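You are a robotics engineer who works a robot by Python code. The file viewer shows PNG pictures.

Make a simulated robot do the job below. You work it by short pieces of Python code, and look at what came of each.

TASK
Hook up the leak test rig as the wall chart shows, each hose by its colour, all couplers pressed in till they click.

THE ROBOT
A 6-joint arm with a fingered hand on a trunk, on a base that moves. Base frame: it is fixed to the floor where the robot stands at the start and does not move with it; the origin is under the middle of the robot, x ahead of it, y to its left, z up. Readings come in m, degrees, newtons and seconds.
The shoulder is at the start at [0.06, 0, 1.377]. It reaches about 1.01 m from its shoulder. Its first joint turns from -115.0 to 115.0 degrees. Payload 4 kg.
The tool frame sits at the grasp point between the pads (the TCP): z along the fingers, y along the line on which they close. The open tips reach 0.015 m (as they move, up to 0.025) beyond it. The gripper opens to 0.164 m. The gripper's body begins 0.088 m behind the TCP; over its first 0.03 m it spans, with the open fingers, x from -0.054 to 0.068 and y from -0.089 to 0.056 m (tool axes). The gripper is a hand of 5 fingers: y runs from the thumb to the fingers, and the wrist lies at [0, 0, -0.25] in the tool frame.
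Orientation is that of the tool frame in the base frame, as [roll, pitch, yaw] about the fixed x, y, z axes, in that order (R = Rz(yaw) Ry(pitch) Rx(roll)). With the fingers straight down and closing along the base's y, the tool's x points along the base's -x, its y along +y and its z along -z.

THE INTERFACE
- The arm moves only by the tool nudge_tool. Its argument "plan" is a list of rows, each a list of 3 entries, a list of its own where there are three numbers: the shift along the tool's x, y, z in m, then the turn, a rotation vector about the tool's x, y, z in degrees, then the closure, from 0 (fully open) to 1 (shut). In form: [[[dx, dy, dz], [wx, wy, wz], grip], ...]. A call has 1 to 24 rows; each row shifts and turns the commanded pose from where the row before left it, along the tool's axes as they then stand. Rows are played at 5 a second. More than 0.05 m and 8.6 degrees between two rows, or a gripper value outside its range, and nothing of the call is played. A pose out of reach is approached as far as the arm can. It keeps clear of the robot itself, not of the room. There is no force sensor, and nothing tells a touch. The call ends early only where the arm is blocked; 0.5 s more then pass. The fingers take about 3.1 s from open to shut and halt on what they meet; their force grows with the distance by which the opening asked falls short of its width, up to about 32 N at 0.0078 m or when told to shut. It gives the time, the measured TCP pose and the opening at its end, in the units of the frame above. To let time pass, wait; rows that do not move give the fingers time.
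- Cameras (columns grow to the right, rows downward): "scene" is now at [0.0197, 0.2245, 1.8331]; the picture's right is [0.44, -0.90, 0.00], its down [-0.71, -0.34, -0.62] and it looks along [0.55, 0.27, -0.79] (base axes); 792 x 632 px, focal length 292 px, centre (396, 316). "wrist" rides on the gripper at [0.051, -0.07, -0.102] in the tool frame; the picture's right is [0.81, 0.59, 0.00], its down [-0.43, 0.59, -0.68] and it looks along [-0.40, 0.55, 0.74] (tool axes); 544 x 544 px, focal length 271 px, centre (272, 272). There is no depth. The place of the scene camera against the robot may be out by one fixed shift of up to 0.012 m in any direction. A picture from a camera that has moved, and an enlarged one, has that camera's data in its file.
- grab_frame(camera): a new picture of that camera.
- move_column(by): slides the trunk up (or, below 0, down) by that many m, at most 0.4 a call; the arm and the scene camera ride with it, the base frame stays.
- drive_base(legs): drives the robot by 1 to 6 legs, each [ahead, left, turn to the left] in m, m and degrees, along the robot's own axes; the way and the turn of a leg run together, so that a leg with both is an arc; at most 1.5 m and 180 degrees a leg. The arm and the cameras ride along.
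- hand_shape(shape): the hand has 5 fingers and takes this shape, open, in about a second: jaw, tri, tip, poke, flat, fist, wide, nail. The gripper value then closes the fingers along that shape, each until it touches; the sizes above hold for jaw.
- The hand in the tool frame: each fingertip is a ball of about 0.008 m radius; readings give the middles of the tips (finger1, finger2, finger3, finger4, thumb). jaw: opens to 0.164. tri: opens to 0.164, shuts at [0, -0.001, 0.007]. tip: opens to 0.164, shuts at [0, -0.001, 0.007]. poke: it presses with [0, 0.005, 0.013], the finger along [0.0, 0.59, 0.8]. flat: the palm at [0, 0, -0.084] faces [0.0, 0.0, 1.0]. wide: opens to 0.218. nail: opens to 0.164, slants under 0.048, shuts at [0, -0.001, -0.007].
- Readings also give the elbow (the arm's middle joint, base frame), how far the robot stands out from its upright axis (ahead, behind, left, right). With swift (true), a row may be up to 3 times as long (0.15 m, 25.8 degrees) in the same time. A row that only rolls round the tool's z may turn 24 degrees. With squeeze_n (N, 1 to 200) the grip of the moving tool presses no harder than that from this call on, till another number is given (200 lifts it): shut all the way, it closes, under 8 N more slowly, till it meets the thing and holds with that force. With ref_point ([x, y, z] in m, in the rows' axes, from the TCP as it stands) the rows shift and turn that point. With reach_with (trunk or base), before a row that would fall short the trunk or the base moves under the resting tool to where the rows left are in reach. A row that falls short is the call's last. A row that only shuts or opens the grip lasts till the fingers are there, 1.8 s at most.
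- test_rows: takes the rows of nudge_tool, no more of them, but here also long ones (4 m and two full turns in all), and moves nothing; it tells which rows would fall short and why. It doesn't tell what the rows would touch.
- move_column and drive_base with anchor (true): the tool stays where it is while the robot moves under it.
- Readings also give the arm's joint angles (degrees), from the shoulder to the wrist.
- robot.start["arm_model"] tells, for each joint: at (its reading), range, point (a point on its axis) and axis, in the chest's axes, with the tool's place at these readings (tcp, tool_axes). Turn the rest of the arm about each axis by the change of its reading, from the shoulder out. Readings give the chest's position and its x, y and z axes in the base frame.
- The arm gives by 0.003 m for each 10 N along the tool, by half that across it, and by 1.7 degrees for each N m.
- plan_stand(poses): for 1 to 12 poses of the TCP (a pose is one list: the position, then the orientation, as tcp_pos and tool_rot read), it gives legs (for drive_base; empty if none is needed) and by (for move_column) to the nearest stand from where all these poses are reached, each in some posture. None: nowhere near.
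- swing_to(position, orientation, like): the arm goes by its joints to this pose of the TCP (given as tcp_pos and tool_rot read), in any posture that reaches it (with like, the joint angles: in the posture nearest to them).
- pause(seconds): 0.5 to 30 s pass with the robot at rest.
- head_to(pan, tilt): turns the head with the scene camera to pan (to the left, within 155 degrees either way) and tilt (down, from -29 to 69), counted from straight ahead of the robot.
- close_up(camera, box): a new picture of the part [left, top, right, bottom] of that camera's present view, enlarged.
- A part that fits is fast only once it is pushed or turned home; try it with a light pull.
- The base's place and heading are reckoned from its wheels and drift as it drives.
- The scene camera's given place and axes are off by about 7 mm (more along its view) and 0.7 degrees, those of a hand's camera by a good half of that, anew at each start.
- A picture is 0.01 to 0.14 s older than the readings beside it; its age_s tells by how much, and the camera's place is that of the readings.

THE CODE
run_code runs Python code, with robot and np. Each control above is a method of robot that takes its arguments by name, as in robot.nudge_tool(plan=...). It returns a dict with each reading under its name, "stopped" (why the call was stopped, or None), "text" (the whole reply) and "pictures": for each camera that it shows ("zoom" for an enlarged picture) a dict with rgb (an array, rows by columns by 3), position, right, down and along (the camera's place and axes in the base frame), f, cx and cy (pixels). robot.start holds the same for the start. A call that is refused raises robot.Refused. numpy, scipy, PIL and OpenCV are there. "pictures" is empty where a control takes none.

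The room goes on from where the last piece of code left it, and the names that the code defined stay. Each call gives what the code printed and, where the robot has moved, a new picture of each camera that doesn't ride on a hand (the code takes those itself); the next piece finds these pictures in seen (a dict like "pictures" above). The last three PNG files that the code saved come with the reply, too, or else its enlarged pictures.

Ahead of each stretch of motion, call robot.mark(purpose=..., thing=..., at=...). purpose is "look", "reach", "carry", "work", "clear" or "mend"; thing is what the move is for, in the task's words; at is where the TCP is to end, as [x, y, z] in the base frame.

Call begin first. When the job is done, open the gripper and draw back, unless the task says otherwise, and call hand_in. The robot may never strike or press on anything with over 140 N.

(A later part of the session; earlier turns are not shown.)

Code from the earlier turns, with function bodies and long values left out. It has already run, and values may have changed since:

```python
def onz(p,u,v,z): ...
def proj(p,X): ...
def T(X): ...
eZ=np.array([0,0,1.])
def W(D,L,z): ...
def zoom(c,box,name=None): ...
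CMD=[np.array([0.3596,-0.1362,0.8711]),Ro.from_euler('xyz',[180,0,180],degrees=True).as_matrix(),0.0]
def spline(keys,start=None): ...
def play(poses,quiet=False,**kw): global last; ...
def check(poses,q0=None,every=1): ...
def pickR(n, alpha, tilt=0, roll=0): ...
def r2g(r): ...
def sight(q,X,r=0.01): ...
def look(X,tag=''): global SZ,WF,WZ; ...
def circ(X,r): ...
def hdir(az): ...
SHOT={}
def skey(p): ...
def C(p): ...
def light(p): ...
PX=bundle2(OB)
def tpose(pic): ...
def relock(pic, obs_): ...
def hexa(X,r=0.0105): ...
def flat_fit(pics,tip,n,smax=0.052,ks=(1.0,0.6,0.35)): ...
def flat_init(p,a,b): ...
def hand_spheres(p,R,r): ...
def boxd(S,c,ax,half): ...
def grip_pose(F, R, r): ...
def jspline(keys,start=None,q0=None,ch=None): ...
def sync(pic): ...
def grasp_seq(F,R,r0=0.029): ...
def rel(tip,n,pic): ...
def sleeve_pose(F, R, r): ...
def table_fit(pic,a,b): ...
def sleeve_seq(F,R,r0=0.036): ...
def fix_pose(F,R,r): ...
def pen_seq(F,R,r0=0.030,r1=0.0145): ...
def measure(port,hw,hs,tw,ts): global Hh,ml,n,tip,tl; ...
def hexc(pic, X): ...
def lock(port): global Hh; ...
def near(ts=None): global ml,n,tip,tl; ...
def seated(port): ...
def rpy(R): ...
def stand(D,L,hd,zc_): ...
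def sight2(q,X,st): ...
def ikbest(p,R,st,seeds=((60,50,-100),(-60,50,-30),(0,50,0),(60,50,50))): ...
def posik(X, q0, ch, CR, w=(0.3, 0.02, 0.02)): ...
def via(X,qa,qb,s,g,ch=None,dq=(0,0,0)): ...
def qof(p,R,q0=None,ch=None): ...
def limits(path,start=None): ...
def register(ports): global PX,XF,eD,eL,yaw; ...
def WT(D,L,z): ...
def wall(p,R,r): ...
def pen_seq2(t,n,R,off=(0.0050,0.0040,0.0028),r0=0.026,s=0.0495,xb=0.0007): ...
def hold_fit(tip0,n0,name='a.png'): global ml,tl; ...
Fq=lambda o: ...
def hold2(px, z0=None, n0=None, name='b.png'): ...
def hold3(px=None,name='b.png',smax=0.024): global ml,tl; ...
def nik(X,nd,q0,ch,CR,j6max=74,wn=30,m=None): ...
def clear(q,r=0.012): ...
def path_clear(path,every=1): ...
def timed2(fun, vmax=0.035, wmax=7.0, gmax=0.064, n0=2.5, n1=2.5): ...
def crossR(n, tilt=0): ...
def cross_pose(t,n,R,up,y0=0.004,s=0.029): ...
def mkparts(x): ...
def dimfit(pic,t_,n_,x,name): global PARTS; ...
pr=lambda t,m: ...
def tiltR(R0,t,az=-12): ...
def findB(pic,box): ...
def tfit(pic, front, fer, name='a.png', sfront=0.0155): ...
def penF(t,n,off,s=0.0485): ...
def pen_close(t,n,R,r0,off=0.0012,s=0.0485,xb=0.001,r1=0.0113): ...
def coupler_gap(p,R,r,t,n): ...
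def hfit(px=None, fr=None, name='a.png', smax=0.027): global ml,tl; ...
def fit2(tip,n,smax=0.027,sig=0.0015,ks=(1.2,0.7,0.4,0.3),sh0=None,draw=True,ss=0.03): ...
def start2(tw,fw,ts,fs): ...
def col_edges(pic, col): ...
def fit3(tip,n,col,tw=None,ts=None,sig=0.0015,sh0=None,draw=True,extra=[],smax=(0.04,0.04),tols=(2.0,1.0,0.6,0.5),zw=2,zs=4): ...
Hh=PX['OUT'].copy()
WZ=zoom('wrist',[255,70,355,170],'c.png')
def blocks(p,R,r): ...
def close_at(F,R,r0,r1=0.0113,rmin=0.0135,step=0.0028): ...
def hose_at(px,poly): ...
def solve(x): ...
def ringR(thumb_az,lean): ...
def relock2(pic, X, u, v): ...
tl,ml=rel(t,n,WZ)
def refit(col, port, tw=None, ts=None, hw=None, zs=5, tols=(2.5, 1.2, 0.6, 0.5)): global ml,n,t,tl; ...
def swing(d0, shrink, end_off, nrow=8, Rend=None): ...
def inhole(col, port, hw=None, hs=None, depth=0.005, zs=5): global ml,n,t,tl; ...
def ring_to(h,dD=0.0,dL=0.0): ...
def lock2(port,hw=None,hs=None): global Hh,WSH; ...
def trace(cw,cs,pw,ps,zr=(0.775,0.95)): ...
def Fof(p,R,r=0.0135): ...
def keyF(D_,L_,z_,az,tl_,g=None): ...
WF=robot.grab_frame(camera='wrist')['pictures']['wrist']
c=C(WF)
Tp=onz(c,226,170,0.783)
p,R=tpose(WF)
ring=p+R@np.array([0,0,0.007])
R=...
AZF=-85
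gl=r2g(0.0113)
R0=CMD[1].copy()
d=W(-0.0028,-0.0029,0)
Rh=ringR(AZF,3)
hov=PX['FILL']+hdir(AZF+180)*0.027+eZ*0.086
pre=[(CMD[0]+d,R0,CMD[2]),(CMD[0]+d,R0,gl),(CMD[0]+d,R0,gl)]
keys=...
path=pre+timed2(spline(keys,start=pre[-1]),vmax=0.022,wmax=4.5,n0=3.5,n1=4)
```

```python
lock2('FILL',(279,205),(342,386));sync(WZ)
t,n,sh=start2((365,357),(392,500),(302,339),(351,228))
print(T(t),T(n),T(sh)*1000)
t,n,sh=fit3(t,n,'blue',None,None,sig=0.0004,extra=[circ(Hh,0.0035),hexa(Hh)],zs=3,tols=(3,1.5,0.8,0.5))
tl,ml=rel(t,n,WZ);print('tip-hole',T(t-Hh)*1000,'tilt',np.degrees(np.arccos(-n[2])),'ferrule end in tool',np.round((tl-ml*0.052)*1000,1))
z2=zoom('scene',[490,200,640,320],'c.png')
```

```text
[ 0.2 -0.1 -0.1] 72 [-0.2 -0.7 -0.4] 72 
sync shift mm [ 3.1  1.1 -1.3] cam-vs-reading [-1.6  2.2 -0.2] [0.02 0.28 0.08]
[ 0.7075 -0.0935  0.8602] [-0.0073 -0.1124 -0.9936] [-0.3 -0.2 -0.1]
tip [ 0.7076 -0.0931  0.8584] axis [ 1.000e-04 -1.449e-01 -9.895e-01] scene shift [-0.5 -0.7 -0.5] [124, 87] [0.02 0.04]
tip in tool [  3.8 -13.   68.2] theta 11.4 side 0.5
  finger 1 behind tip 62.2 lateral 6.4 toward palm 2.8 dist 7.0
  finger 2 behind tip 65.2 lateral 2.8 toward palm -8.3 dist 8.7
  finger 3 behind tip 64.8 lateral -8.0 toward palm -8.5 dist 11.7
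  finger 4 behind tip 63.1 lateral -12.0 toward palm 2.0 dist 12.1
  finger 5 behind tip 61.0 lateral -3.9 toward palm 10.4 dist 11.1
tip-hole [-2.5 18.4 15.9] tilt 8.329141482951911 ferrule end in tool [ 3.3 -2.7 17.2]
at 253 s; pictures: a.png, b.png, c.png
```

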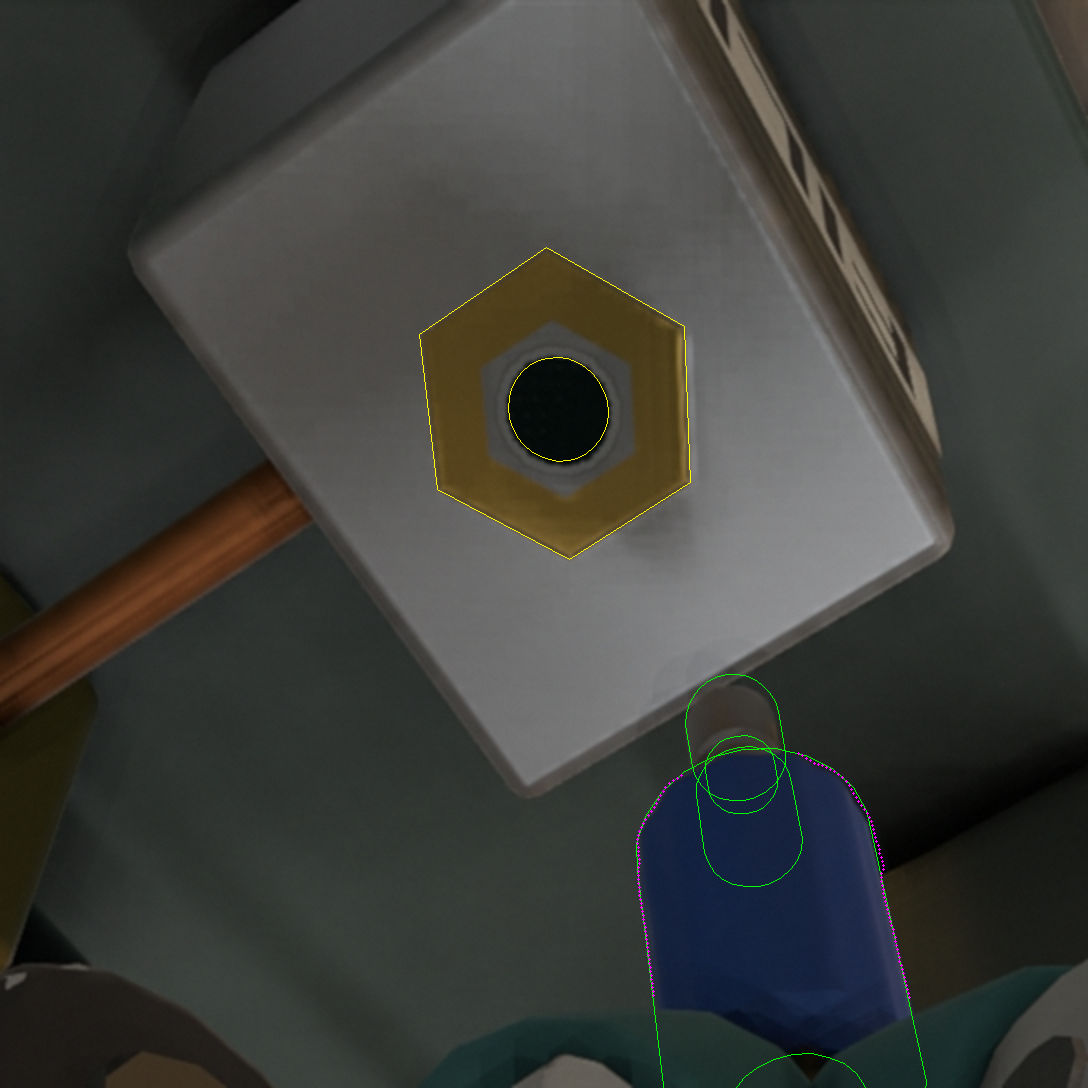

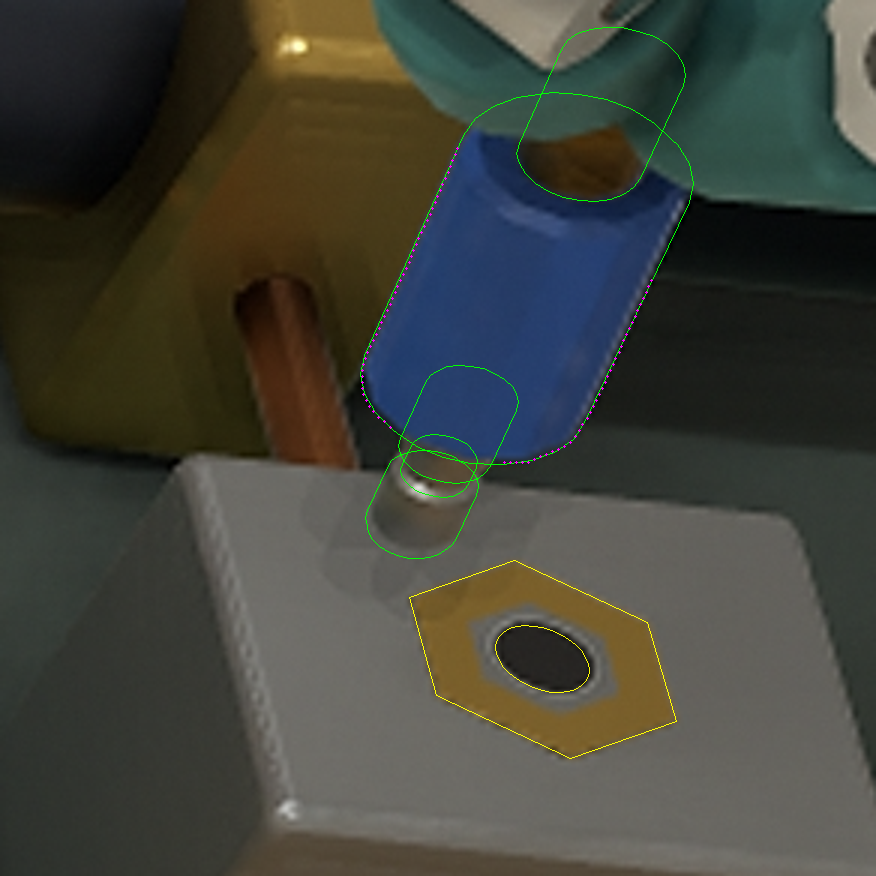

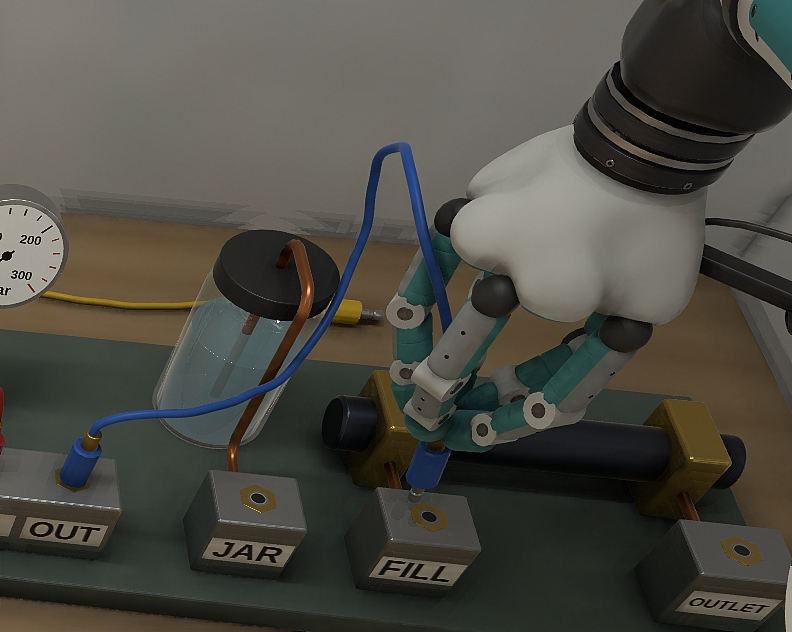

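```python
d=Hh+eZ*0.0062-(t-n*0.0032)
keys=[(CMD[0]+d,CMD[1],CMD[2])]
path=timed2(spline(keys),vmax=0.008,n0=2,n1=3)
robot.mark(purpose='carry',thing='blue coupler to FILL',at=list(keys[-1][0]))
play(path)
look(Hh+eZ*0.014)
refit('blue','FILL',zs=3)
```

```text
t 254.1 tcp [ 0.7135 -0.1021  0.9136] err mm [ 0.2  0.3 -0.8] deg [0.02 0.04 0.07] gap 0.0046 q [0.5, 48.0, 0.0, 57.9, 2.9, 75.4, -112.7] chest [-0.0289, 0.0984, 1.0311]
 tips r [10.2 10.7  9.  10.4 11.3] z [7.2 6.  7.1 7.1 7.4] az [ -15.   46.  125. -162.  -91.]
[ 0.2 -0.1 -0.1] 63 [-0.2  0.7  0.2] 52 
sync shift mm [-0.1  2.3 -1.6] cam-vs-reading [-0.3  2.  -0.8] [-0.05  0.06 -0.02]
tip [ 0.7093 -0.113   0.8436] axis [ 0.0094 -0.1831 -0.983 ] scene shift [-0.1 -0.1 -0.1] [140, 94] [ 0.15 -0.02]
tip in tool [  4.6 -16.3  68.4] theta 13.7 side 0.1
  finger 1 behind tip 62.7 lateral 5.4 toward palm 1.2 dist 5.5
  finger 2 behind tip 66.3 lateral 3.0 toward palm -8.6 dist 9.1
  finger 3 behind tip 65.2 lateral -9.6 toward palm -8.5 dist 12.9
  finger 4 behind tip 62.7 lateral -14.4 toward palm 1.8 dist 14.6
  finger 5 behind tip 60.5 lateral -4.8 toward palm 9.6 dist 10.7
tip-hole [-0.7 -1.6  1.1] ball-hole [-0.8 -1.   4.2] tilt 10.6 ferrule end in tool [ 4.6 -4.  17.9]
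at 254 s; pictures: scene, c.png, a.png, b.png
```

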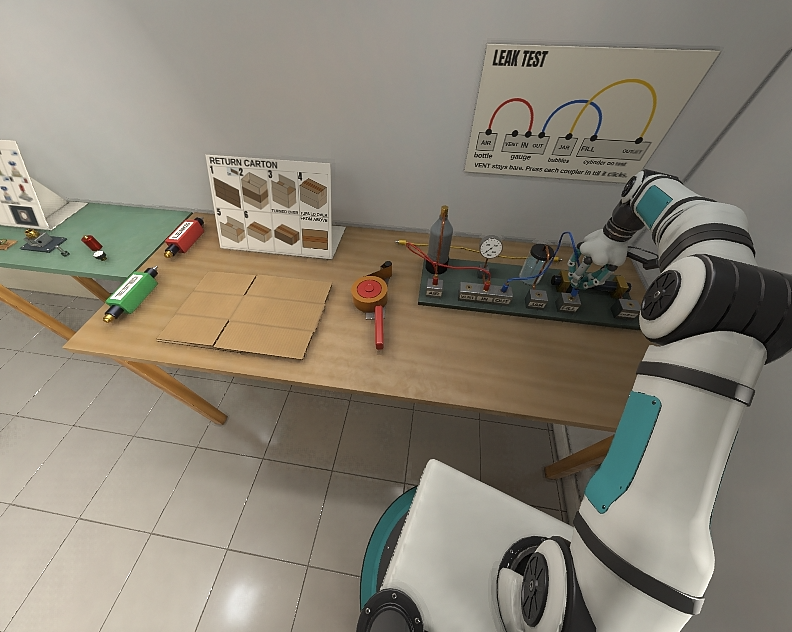

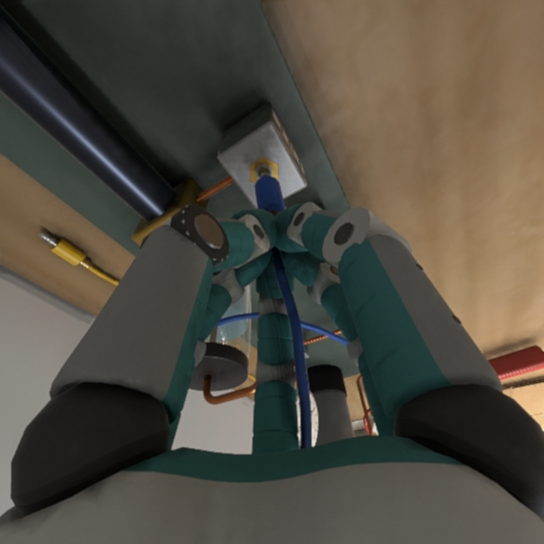

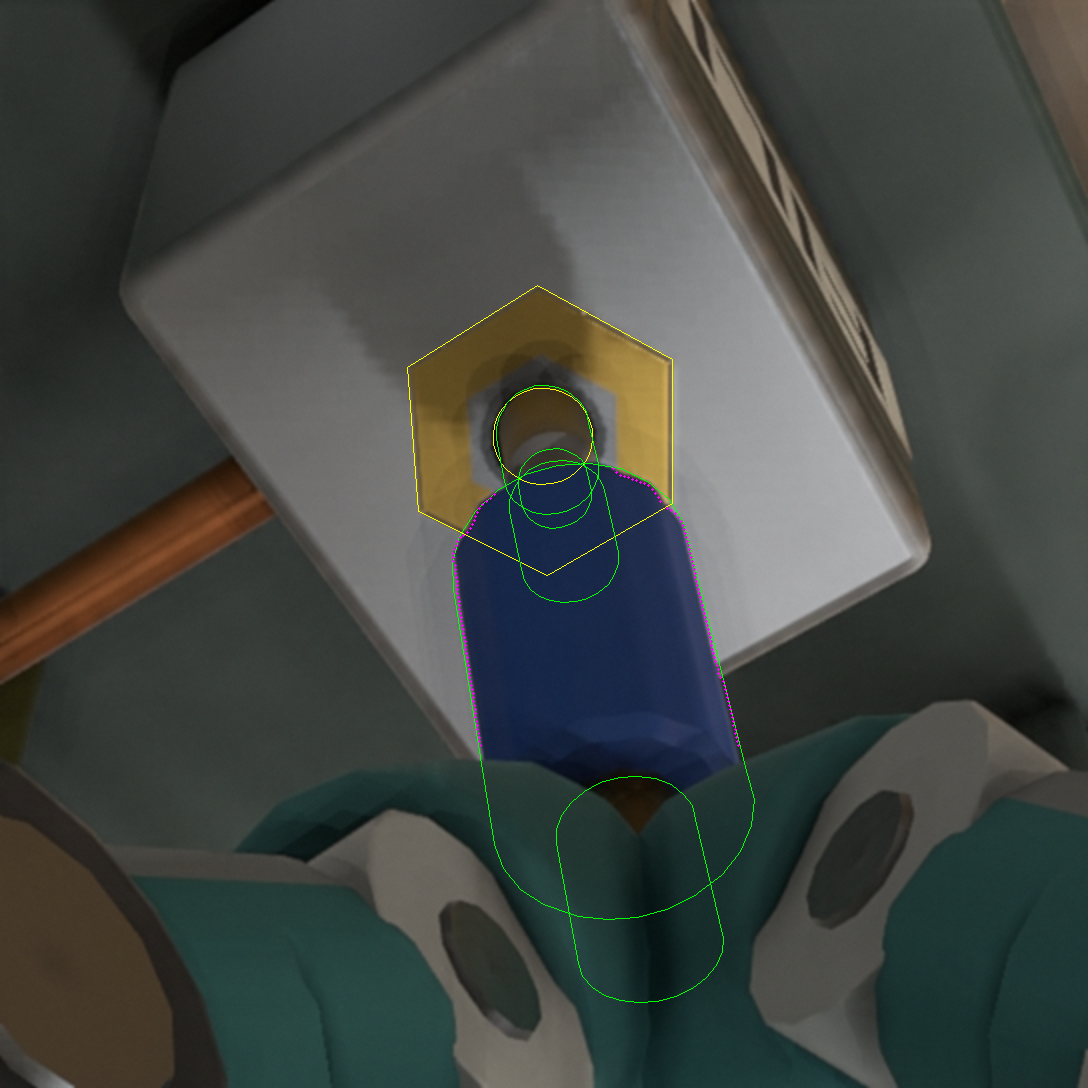

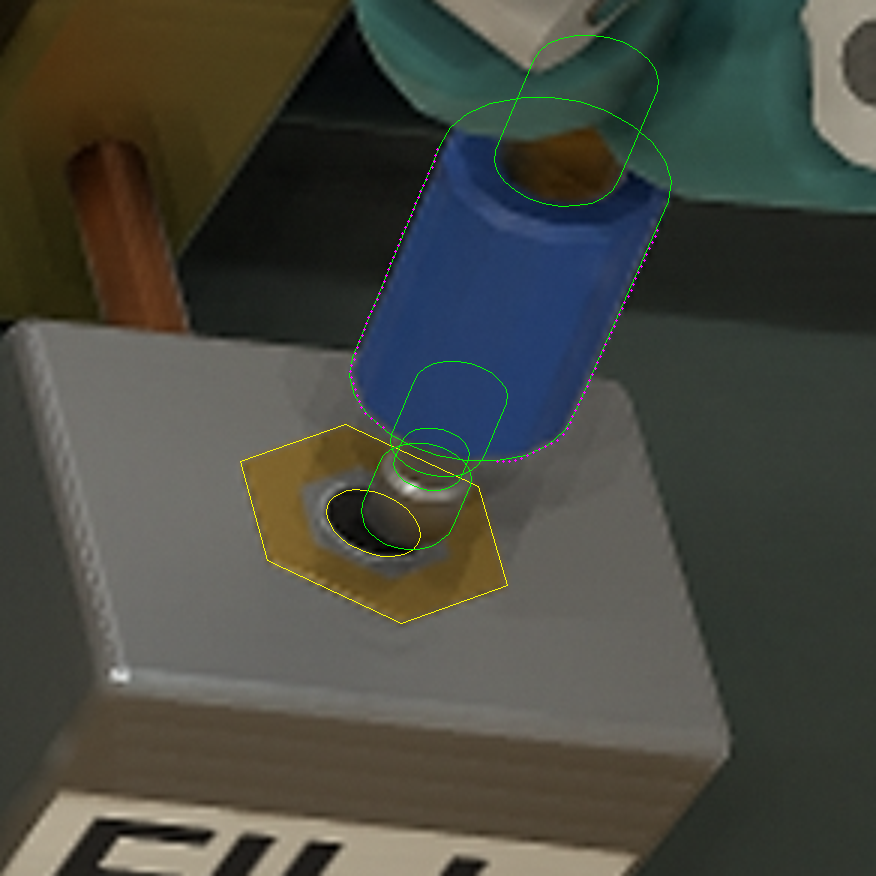

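```python
R=CMD[1];off=-(R@np.array([0.0022,-0.0015,0]));off[2]=0;print(T(off)*1000)
path=swing(W(0.0008,0.0012,-0.0046),0.0055,off,nrow=4)
path=[(CMD[0]+W(0.0008,0.0011,-0.0006),R,CMD[2])]+path
robot.mark(purpose='work',thing='blue coupler into FILL',at=list(path[-1][0]))
play(path)
look(Hh+eZ*0.014)
c=C(WZ);p0,R0=tpose(WZ);hw=proj(c,p0+R0@(CMD[1].T@(PX['FILL']-CMD[0])))
x,ring=inhole('blue','FILL',hw,zs=3)
```

```text
[2.1 1.7 0. ]
radius 60.2 start angle 13.0
t 255.8 tcp [ 0.7114 -0.1125  0.9044] err mm [-0.8 -2.3  0.2] deg [-0.   -0.02 -0.05] gap 0.0046 q [1.4, 48.8, 0.0, 57.8, 2.9, 74.8, -113.7] chest [-0.029, 0.0983, 1.0311]
 tips r [ 9.8 10.1  9.  10.4 11.3] z [6.3 6.5 7.1 7.1 7.4] az [ -17.   53.  125. -162.  -91.]
[ 0.2 -0.2 -0.1] 59 [-0.1  1.4  0.4] 49 
sync shift mm [-0.8 -1.5  1.1] cam-vs-reading [0.  0.9 0.8] [0.04 0.   0.03]
depth 4.0  offset -0.0 -0.0  top leans D -2.2 L -1.1 deg [94, 92] ring-hole [ 1.3 -0.2 55.8] ring-sleeve rear [ 2.8  0.6 17.8]
at 256 s; pictures: scene, c.png, a.png, b.png
```

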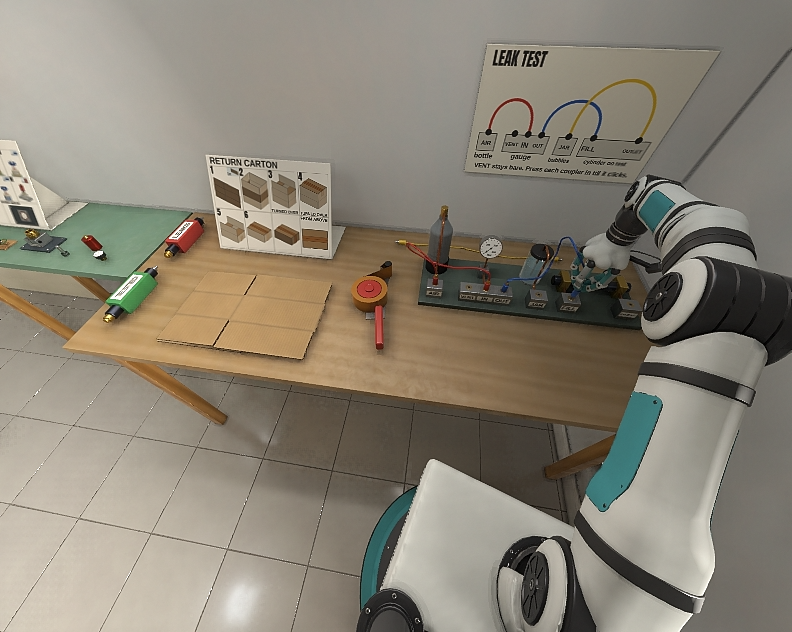

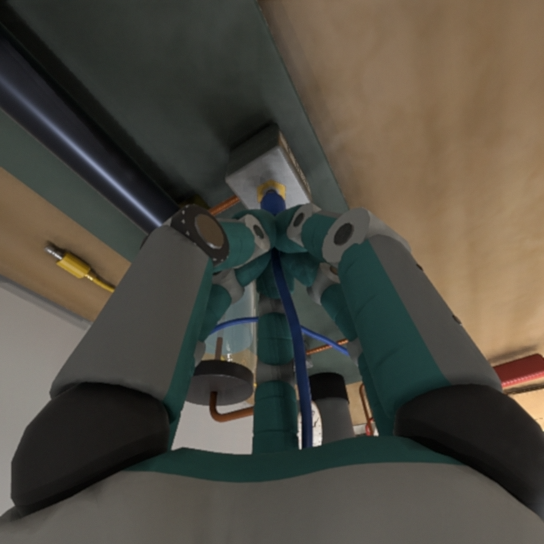

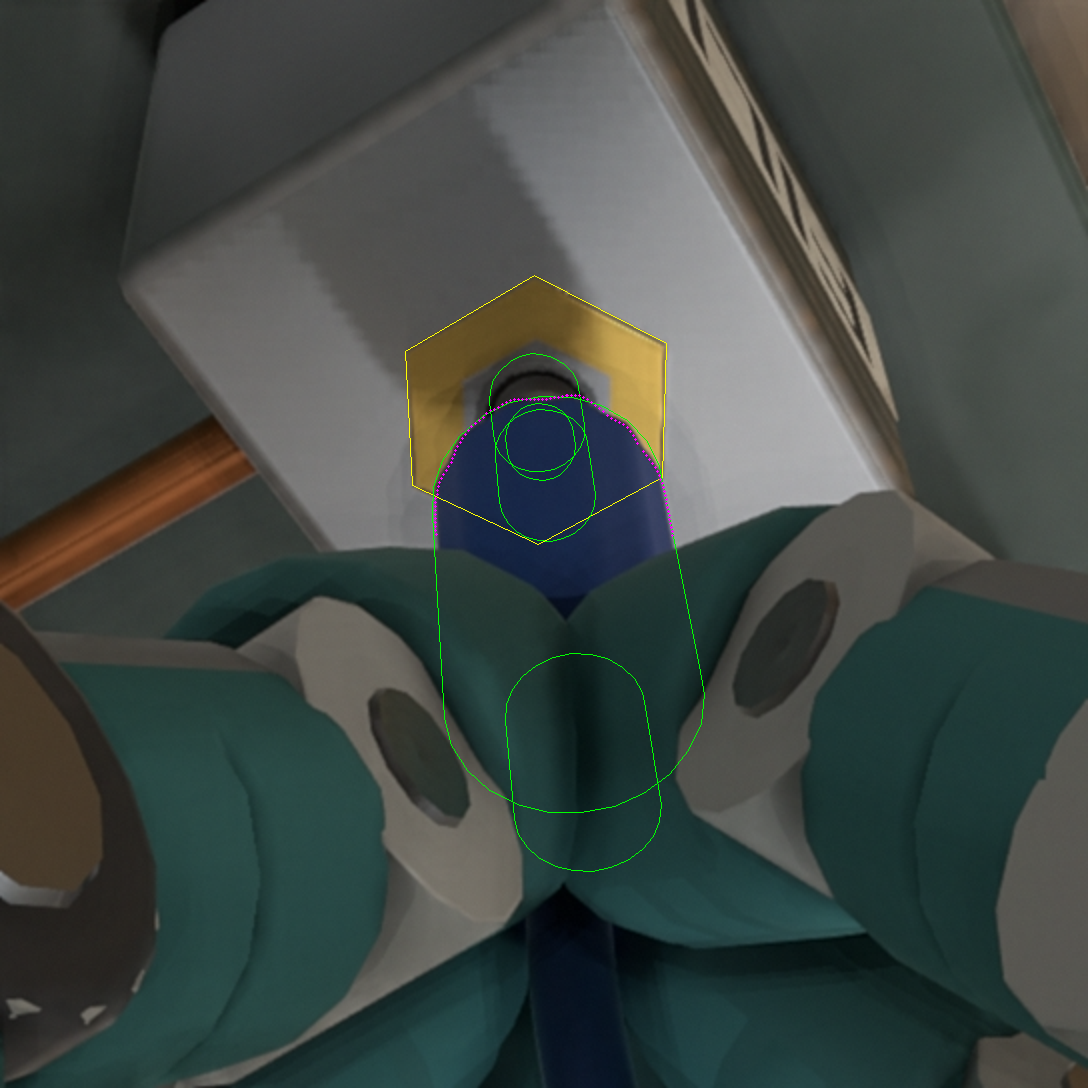

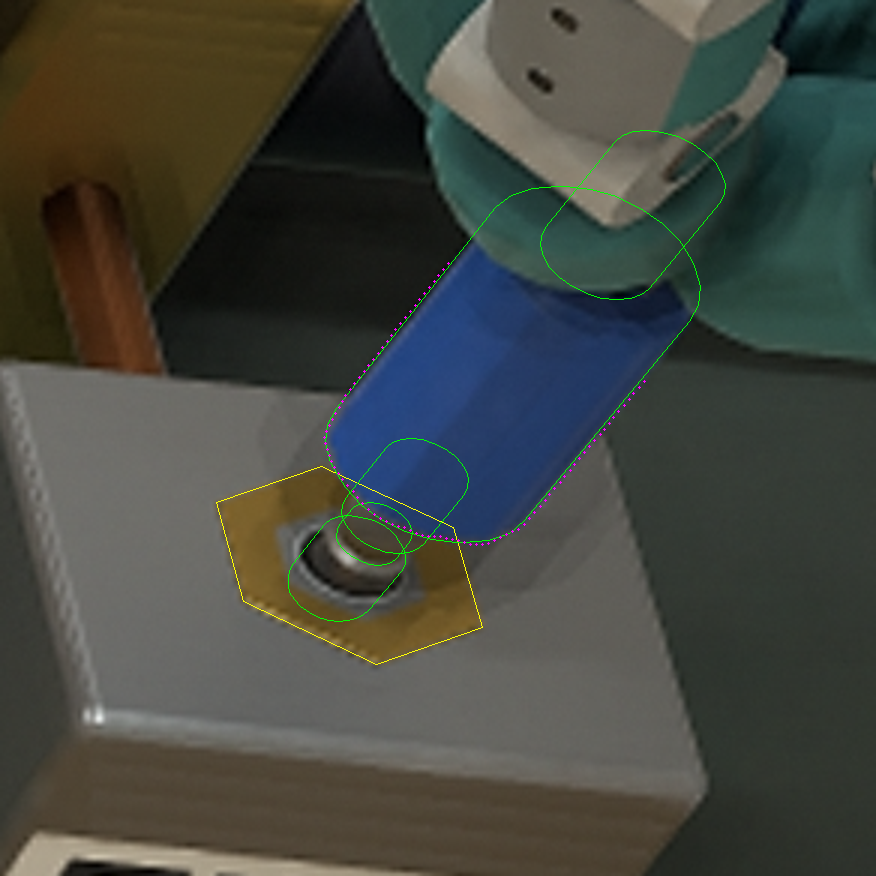

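```python
R=CMD[1];g=CMD[2]
path=[(ring_to(0.054,0.0022,0.0003),R,g),(ring_to(0.050,0.0020,0.0003),R,g),(ring_to(0.0455,0.0015,0.0003),R,g),(ring_to(0.042,0.0011,0.0003),R,g),(ring_to(0.041,0.001,0.0003),R,g)]
robot.mark(purpose='work',thing='blue coupler into FILL',at=list(path[-1][0]))
play(path)
play([(CMD[0],R,1.0)],squeeze_n=20)
look(Hh+eZ*0.014)
c=C(WZ);p0,R0=tpose(WZ);hw=proj(c,p0+R0@(CMD[1].T@(PX['FILL']-CMD[0])))
sv=[CMD[0].copy(),CMD[1].copy()]
x,ring=inhole('blue','FILL',hw,depth=0.011,zs=3)
```

```text
t 257.1 tcp [ 0.712  -0.1123  0.8947] err mm [ 0.8 -1.1  4.3] deg [ 0.04 -0.11 -0.03] gap 0.0047 q [1.3, 49.2, 0.0, 58.8, 2.9, 73.3, -113.7] chest [-0.0295, 0.0979, 1.0312]
 tips r [ 9.8 10.1  9.  10.4 11.3] z [6.3 6.5 7.1 7.1 7.4] az [ -17.   53.  125. -162.  -91.]
t 257.7 tcp [ 0.7116 -0.1124  0.8945] err mm [ 0.4 -1.2  4.1] deg [ 0.04 -0.11 -0.03] gap 0.0045 q [1.3, 49.1, 0.0, 58.9, 2.9, 73.3, -113.7] chest [-0.0294, 0.0979, 1.0311]
 tips r [ 8.8 10.1  9.   9.6  8.9] z [5.3 6.5 7.1 5.7 5.8] az [ -19.   53.  125. -163.  -91.]
[ 0.2 -0.1 -0.1] 48 [ 0.1 -2.3 -0.5] 15 
sync shift mm [-1.8 -1.7  2.2] cam-vs-reading [-2.2 -0.6 -1.8] [-0.05 -0.11 -0.04]
depth 13.9  offset -3.6 0.2  top leans D 30.8 L -12.2 deg [74, 39] ring-hole [-0.8 -0.9 44.1] ring-sleeve rear [-10.3   4.1  19.7]
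at 258 s; pictures: scene, c.png, a.png, b.png
```

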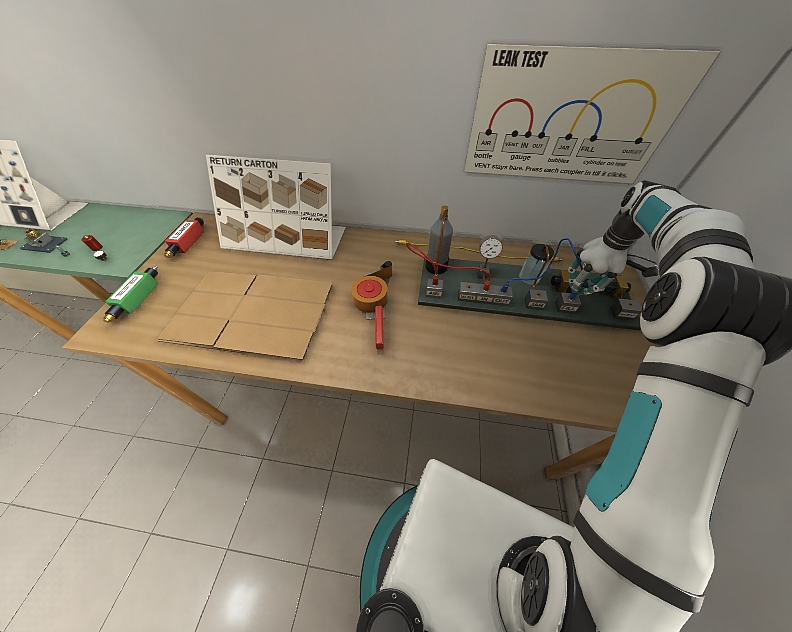

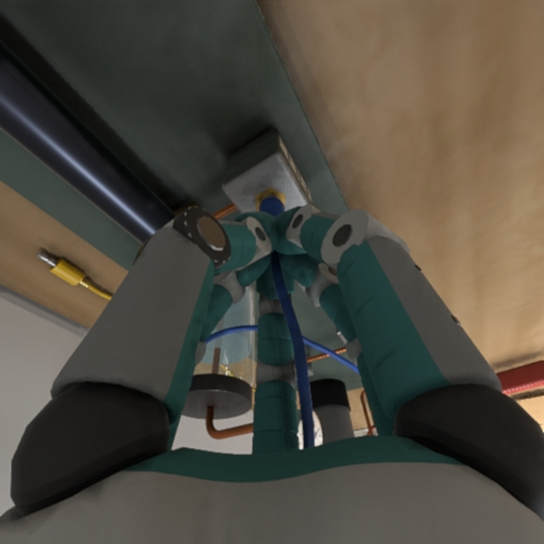

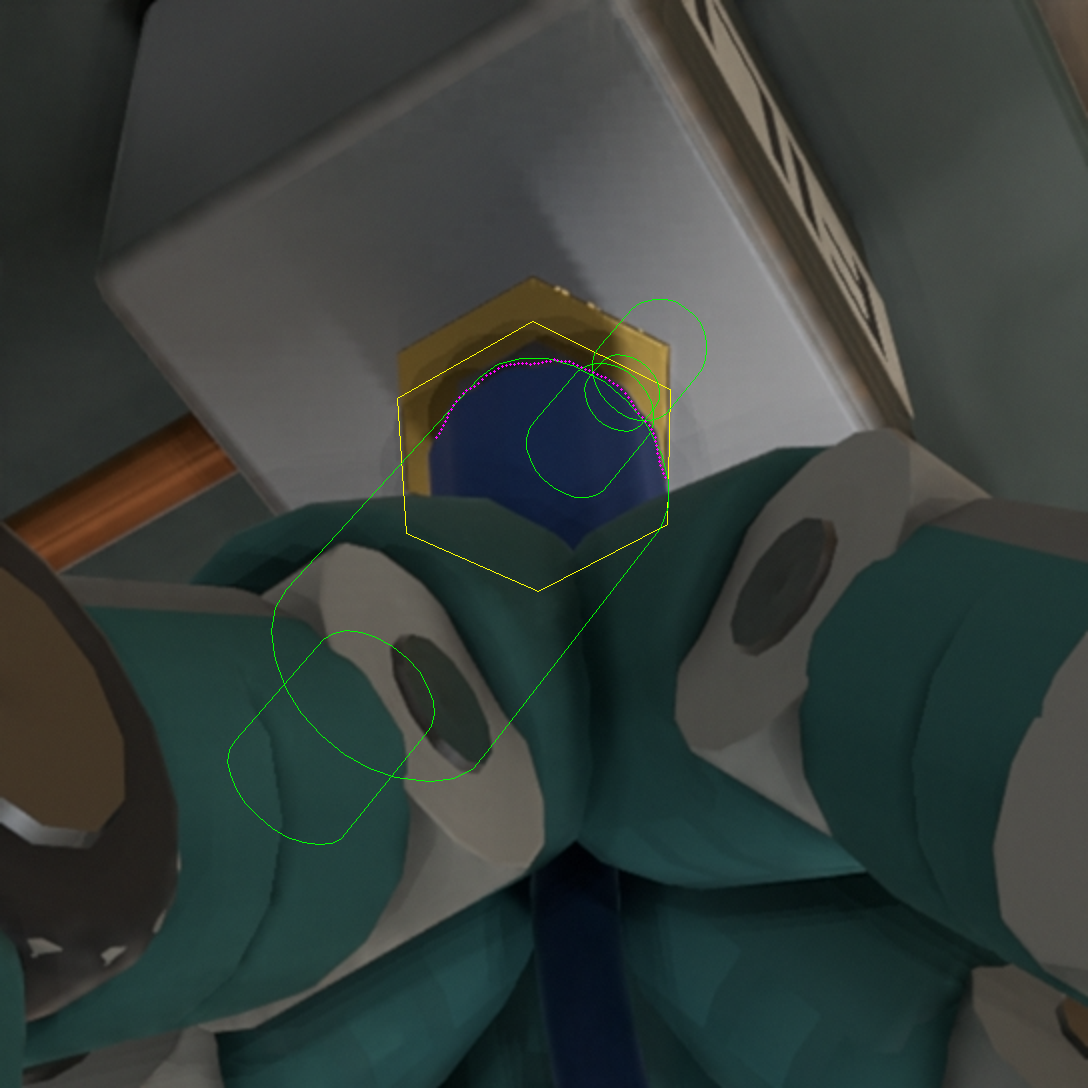

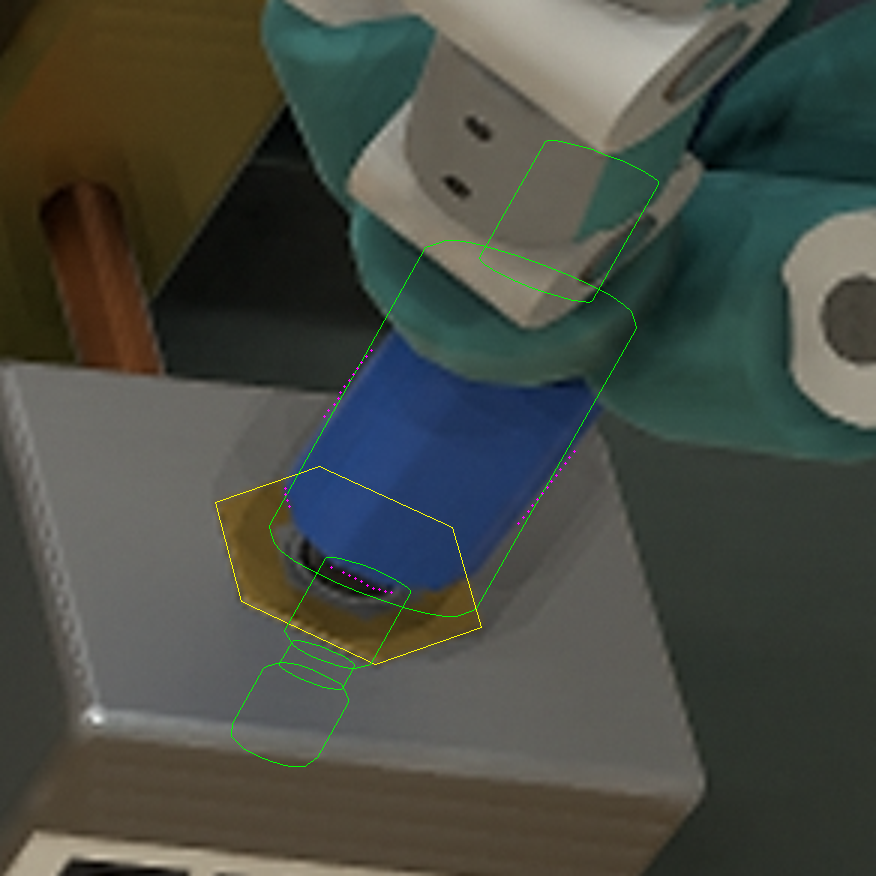

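```python
SHOT.pop(skey(WZ),None)
x,ring=inhole('blue','FILL',(267.5,205),depth=0.011,zs=3)
print(T(CMD[0]-sv[0])*1000)
```

```text
[ 0.2 -0.1 -0.1] 48 [0.1 0.6 0.1] 48 
sync shift mm [1.3 2.2 1.5] cam-vs-reading [-0.9  1.6 -0.3] [ 0. -0. -0.]
depth 10.2  offset 0.0 0.0  top leans D -3.2 L 0.6 deg [85, 86] ring-hole [ 0.5  1.2 45.6] ring-sleeve rear [ 2.2  0.9 13.8]
[-0.5  0.4  3.8]
at 258 s; pictures: a.png, b.png
```

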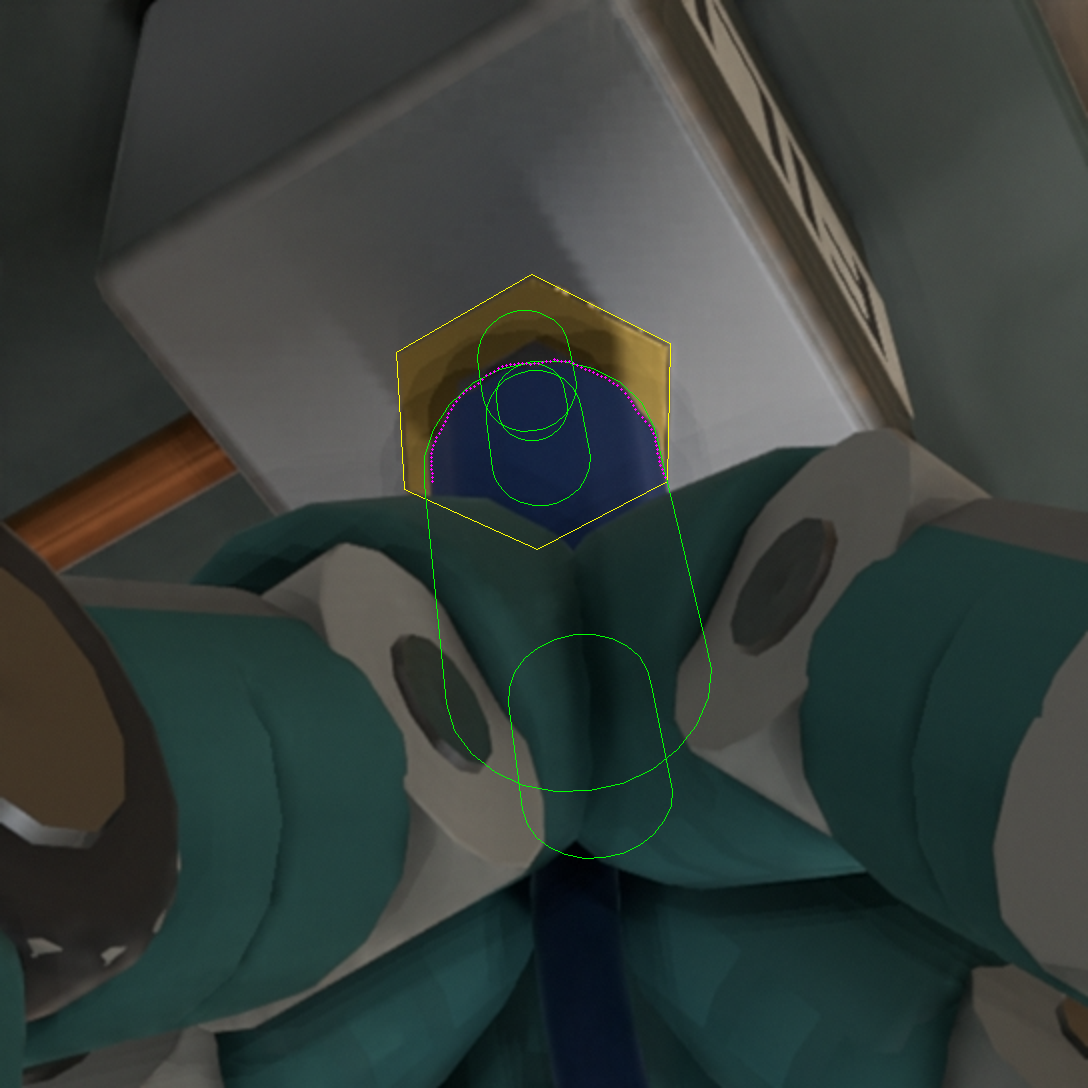

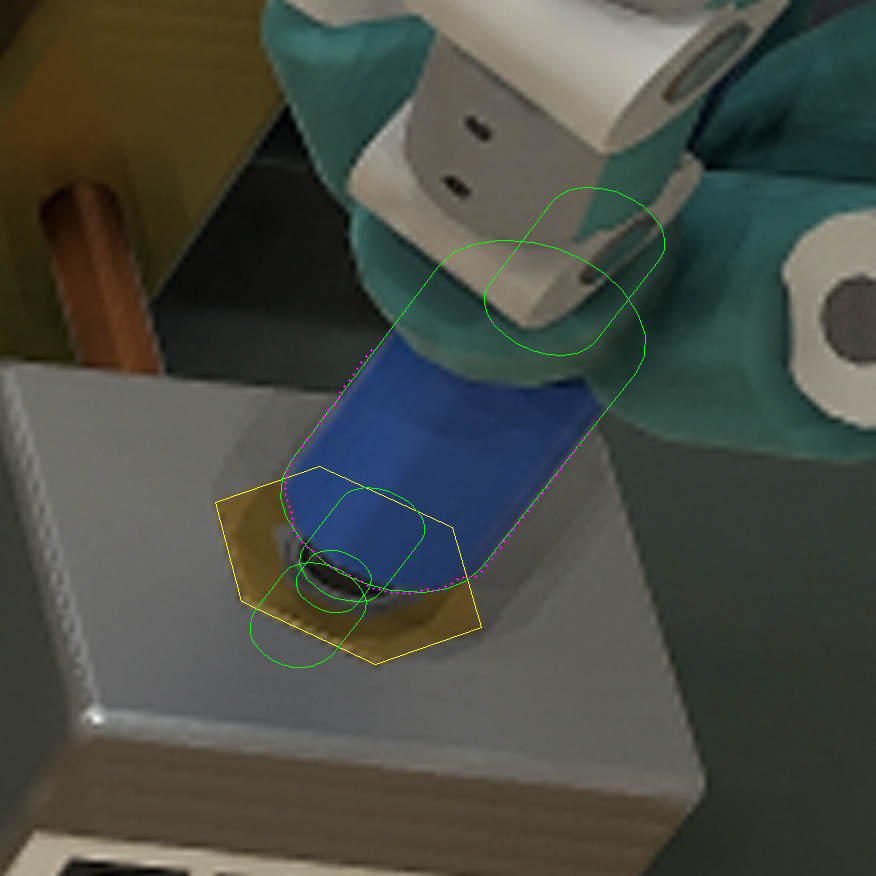

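```python
CMD[0],CMD[1]=sv[0].copy(),sv[1].copy();R=CMD[1];p0=CMD[0].copy()
path=[(p0+W(0.0018,-0.0002,0.0),R,1.0),(p0+W(0.0028,-0.0003,-0.001),R,1.0),(p0+W(0.0028,-0.0003,-0.0035),R,1.0),(p0+W(0.0028,-0.0003,-0.0065),R,1.0),(p0+W(0.0028,-0.0003,-0.009),R,1.0),(p0+W(0.0028,-0.0003,-0.0098),R,1.0)]
robot.mark(purpose='work',thing='press blue coupler home in FILL',at=list(path[-1][0]))
play(path)
sv=[CMD[0].copy(),CMD[1].copy()]
look(Hh+eZ*0.014)
```

```text
t 259.2 tcp [ 0.7163 -0.1138  0.8869] err mm [ 2.3 -2.3  6.3] deg [ 0.04 -0.11 -0.03] gap 0.0043 q [1.3, 50.5, 0.0, 57.5, 2.9, 73.3, -113.7] chest [-0.0306, 0.0982, 1.0308]
 tips r [10.3 10.1 10.   9.6  8.9] z [5.8 6.5 6.6 5.7 5.8] az [ -14.   53.  125. -163.  -91.]
at 259 s; pictures: scene, a.png, b.png, c.png
```

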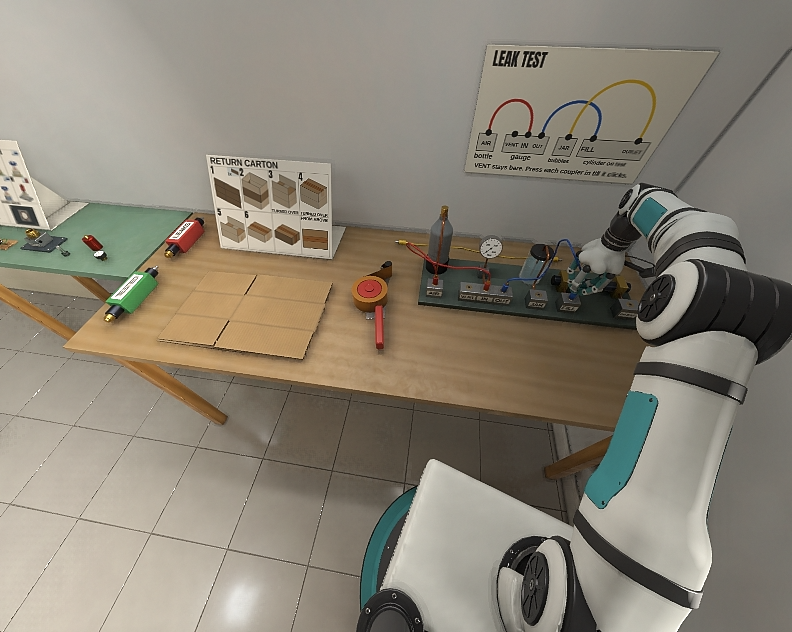

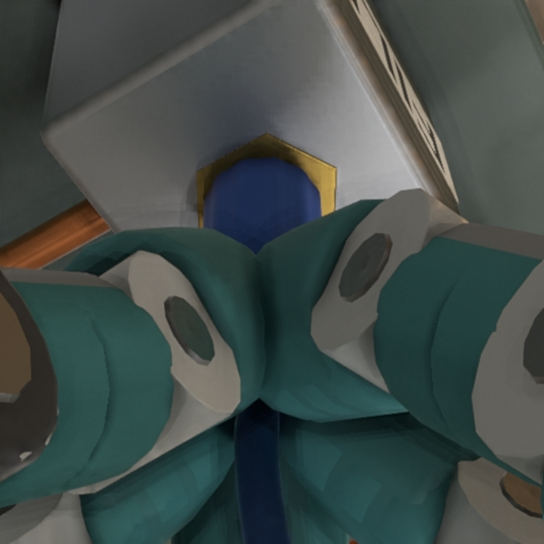

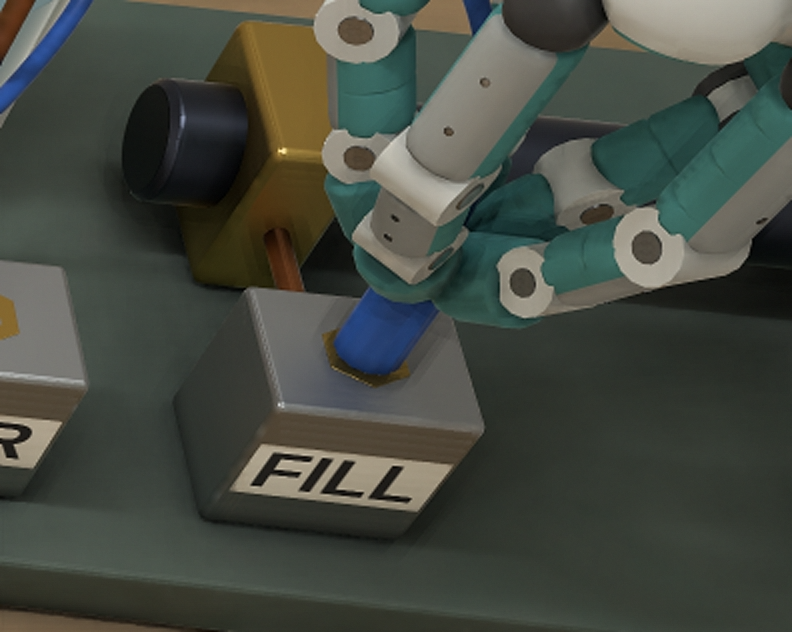

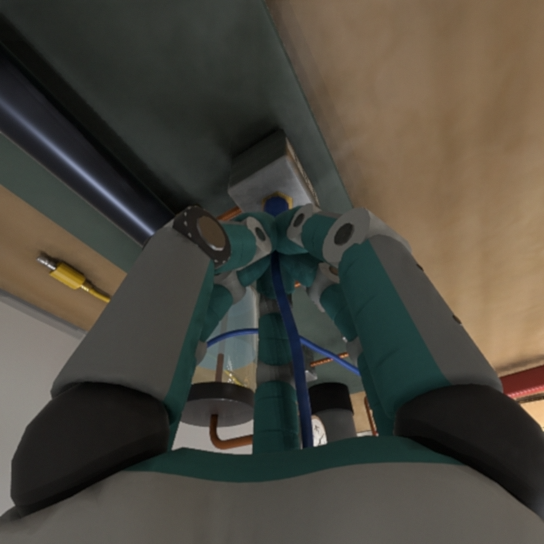

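```python
x,ring=inhole('blue','FILL',(267,200),depth=0.0155,zs=3)
print(T(CMD[0]-sv[0])*1000)
```

```text
[ 0.2 -0.1 -0.1] 45 [-0.   0.5  0.1] 42 
sync shift mm [0.8 0.5 5.9] cam-vs-reading [-1.5  2.7 -0.4] [-0.04 -0.19  0.02]
depth 15.7  offset 0.5 -0.1  top leans D 1.0 L -0.3 deg [86, 89] ring-hole [ 4.4  1.2 37.9] ring-sleeve rear [ 3.4  1.4 11.6]
[0.8 0.5 5.9]
at 259 s; pictures: a.png, b.png
```

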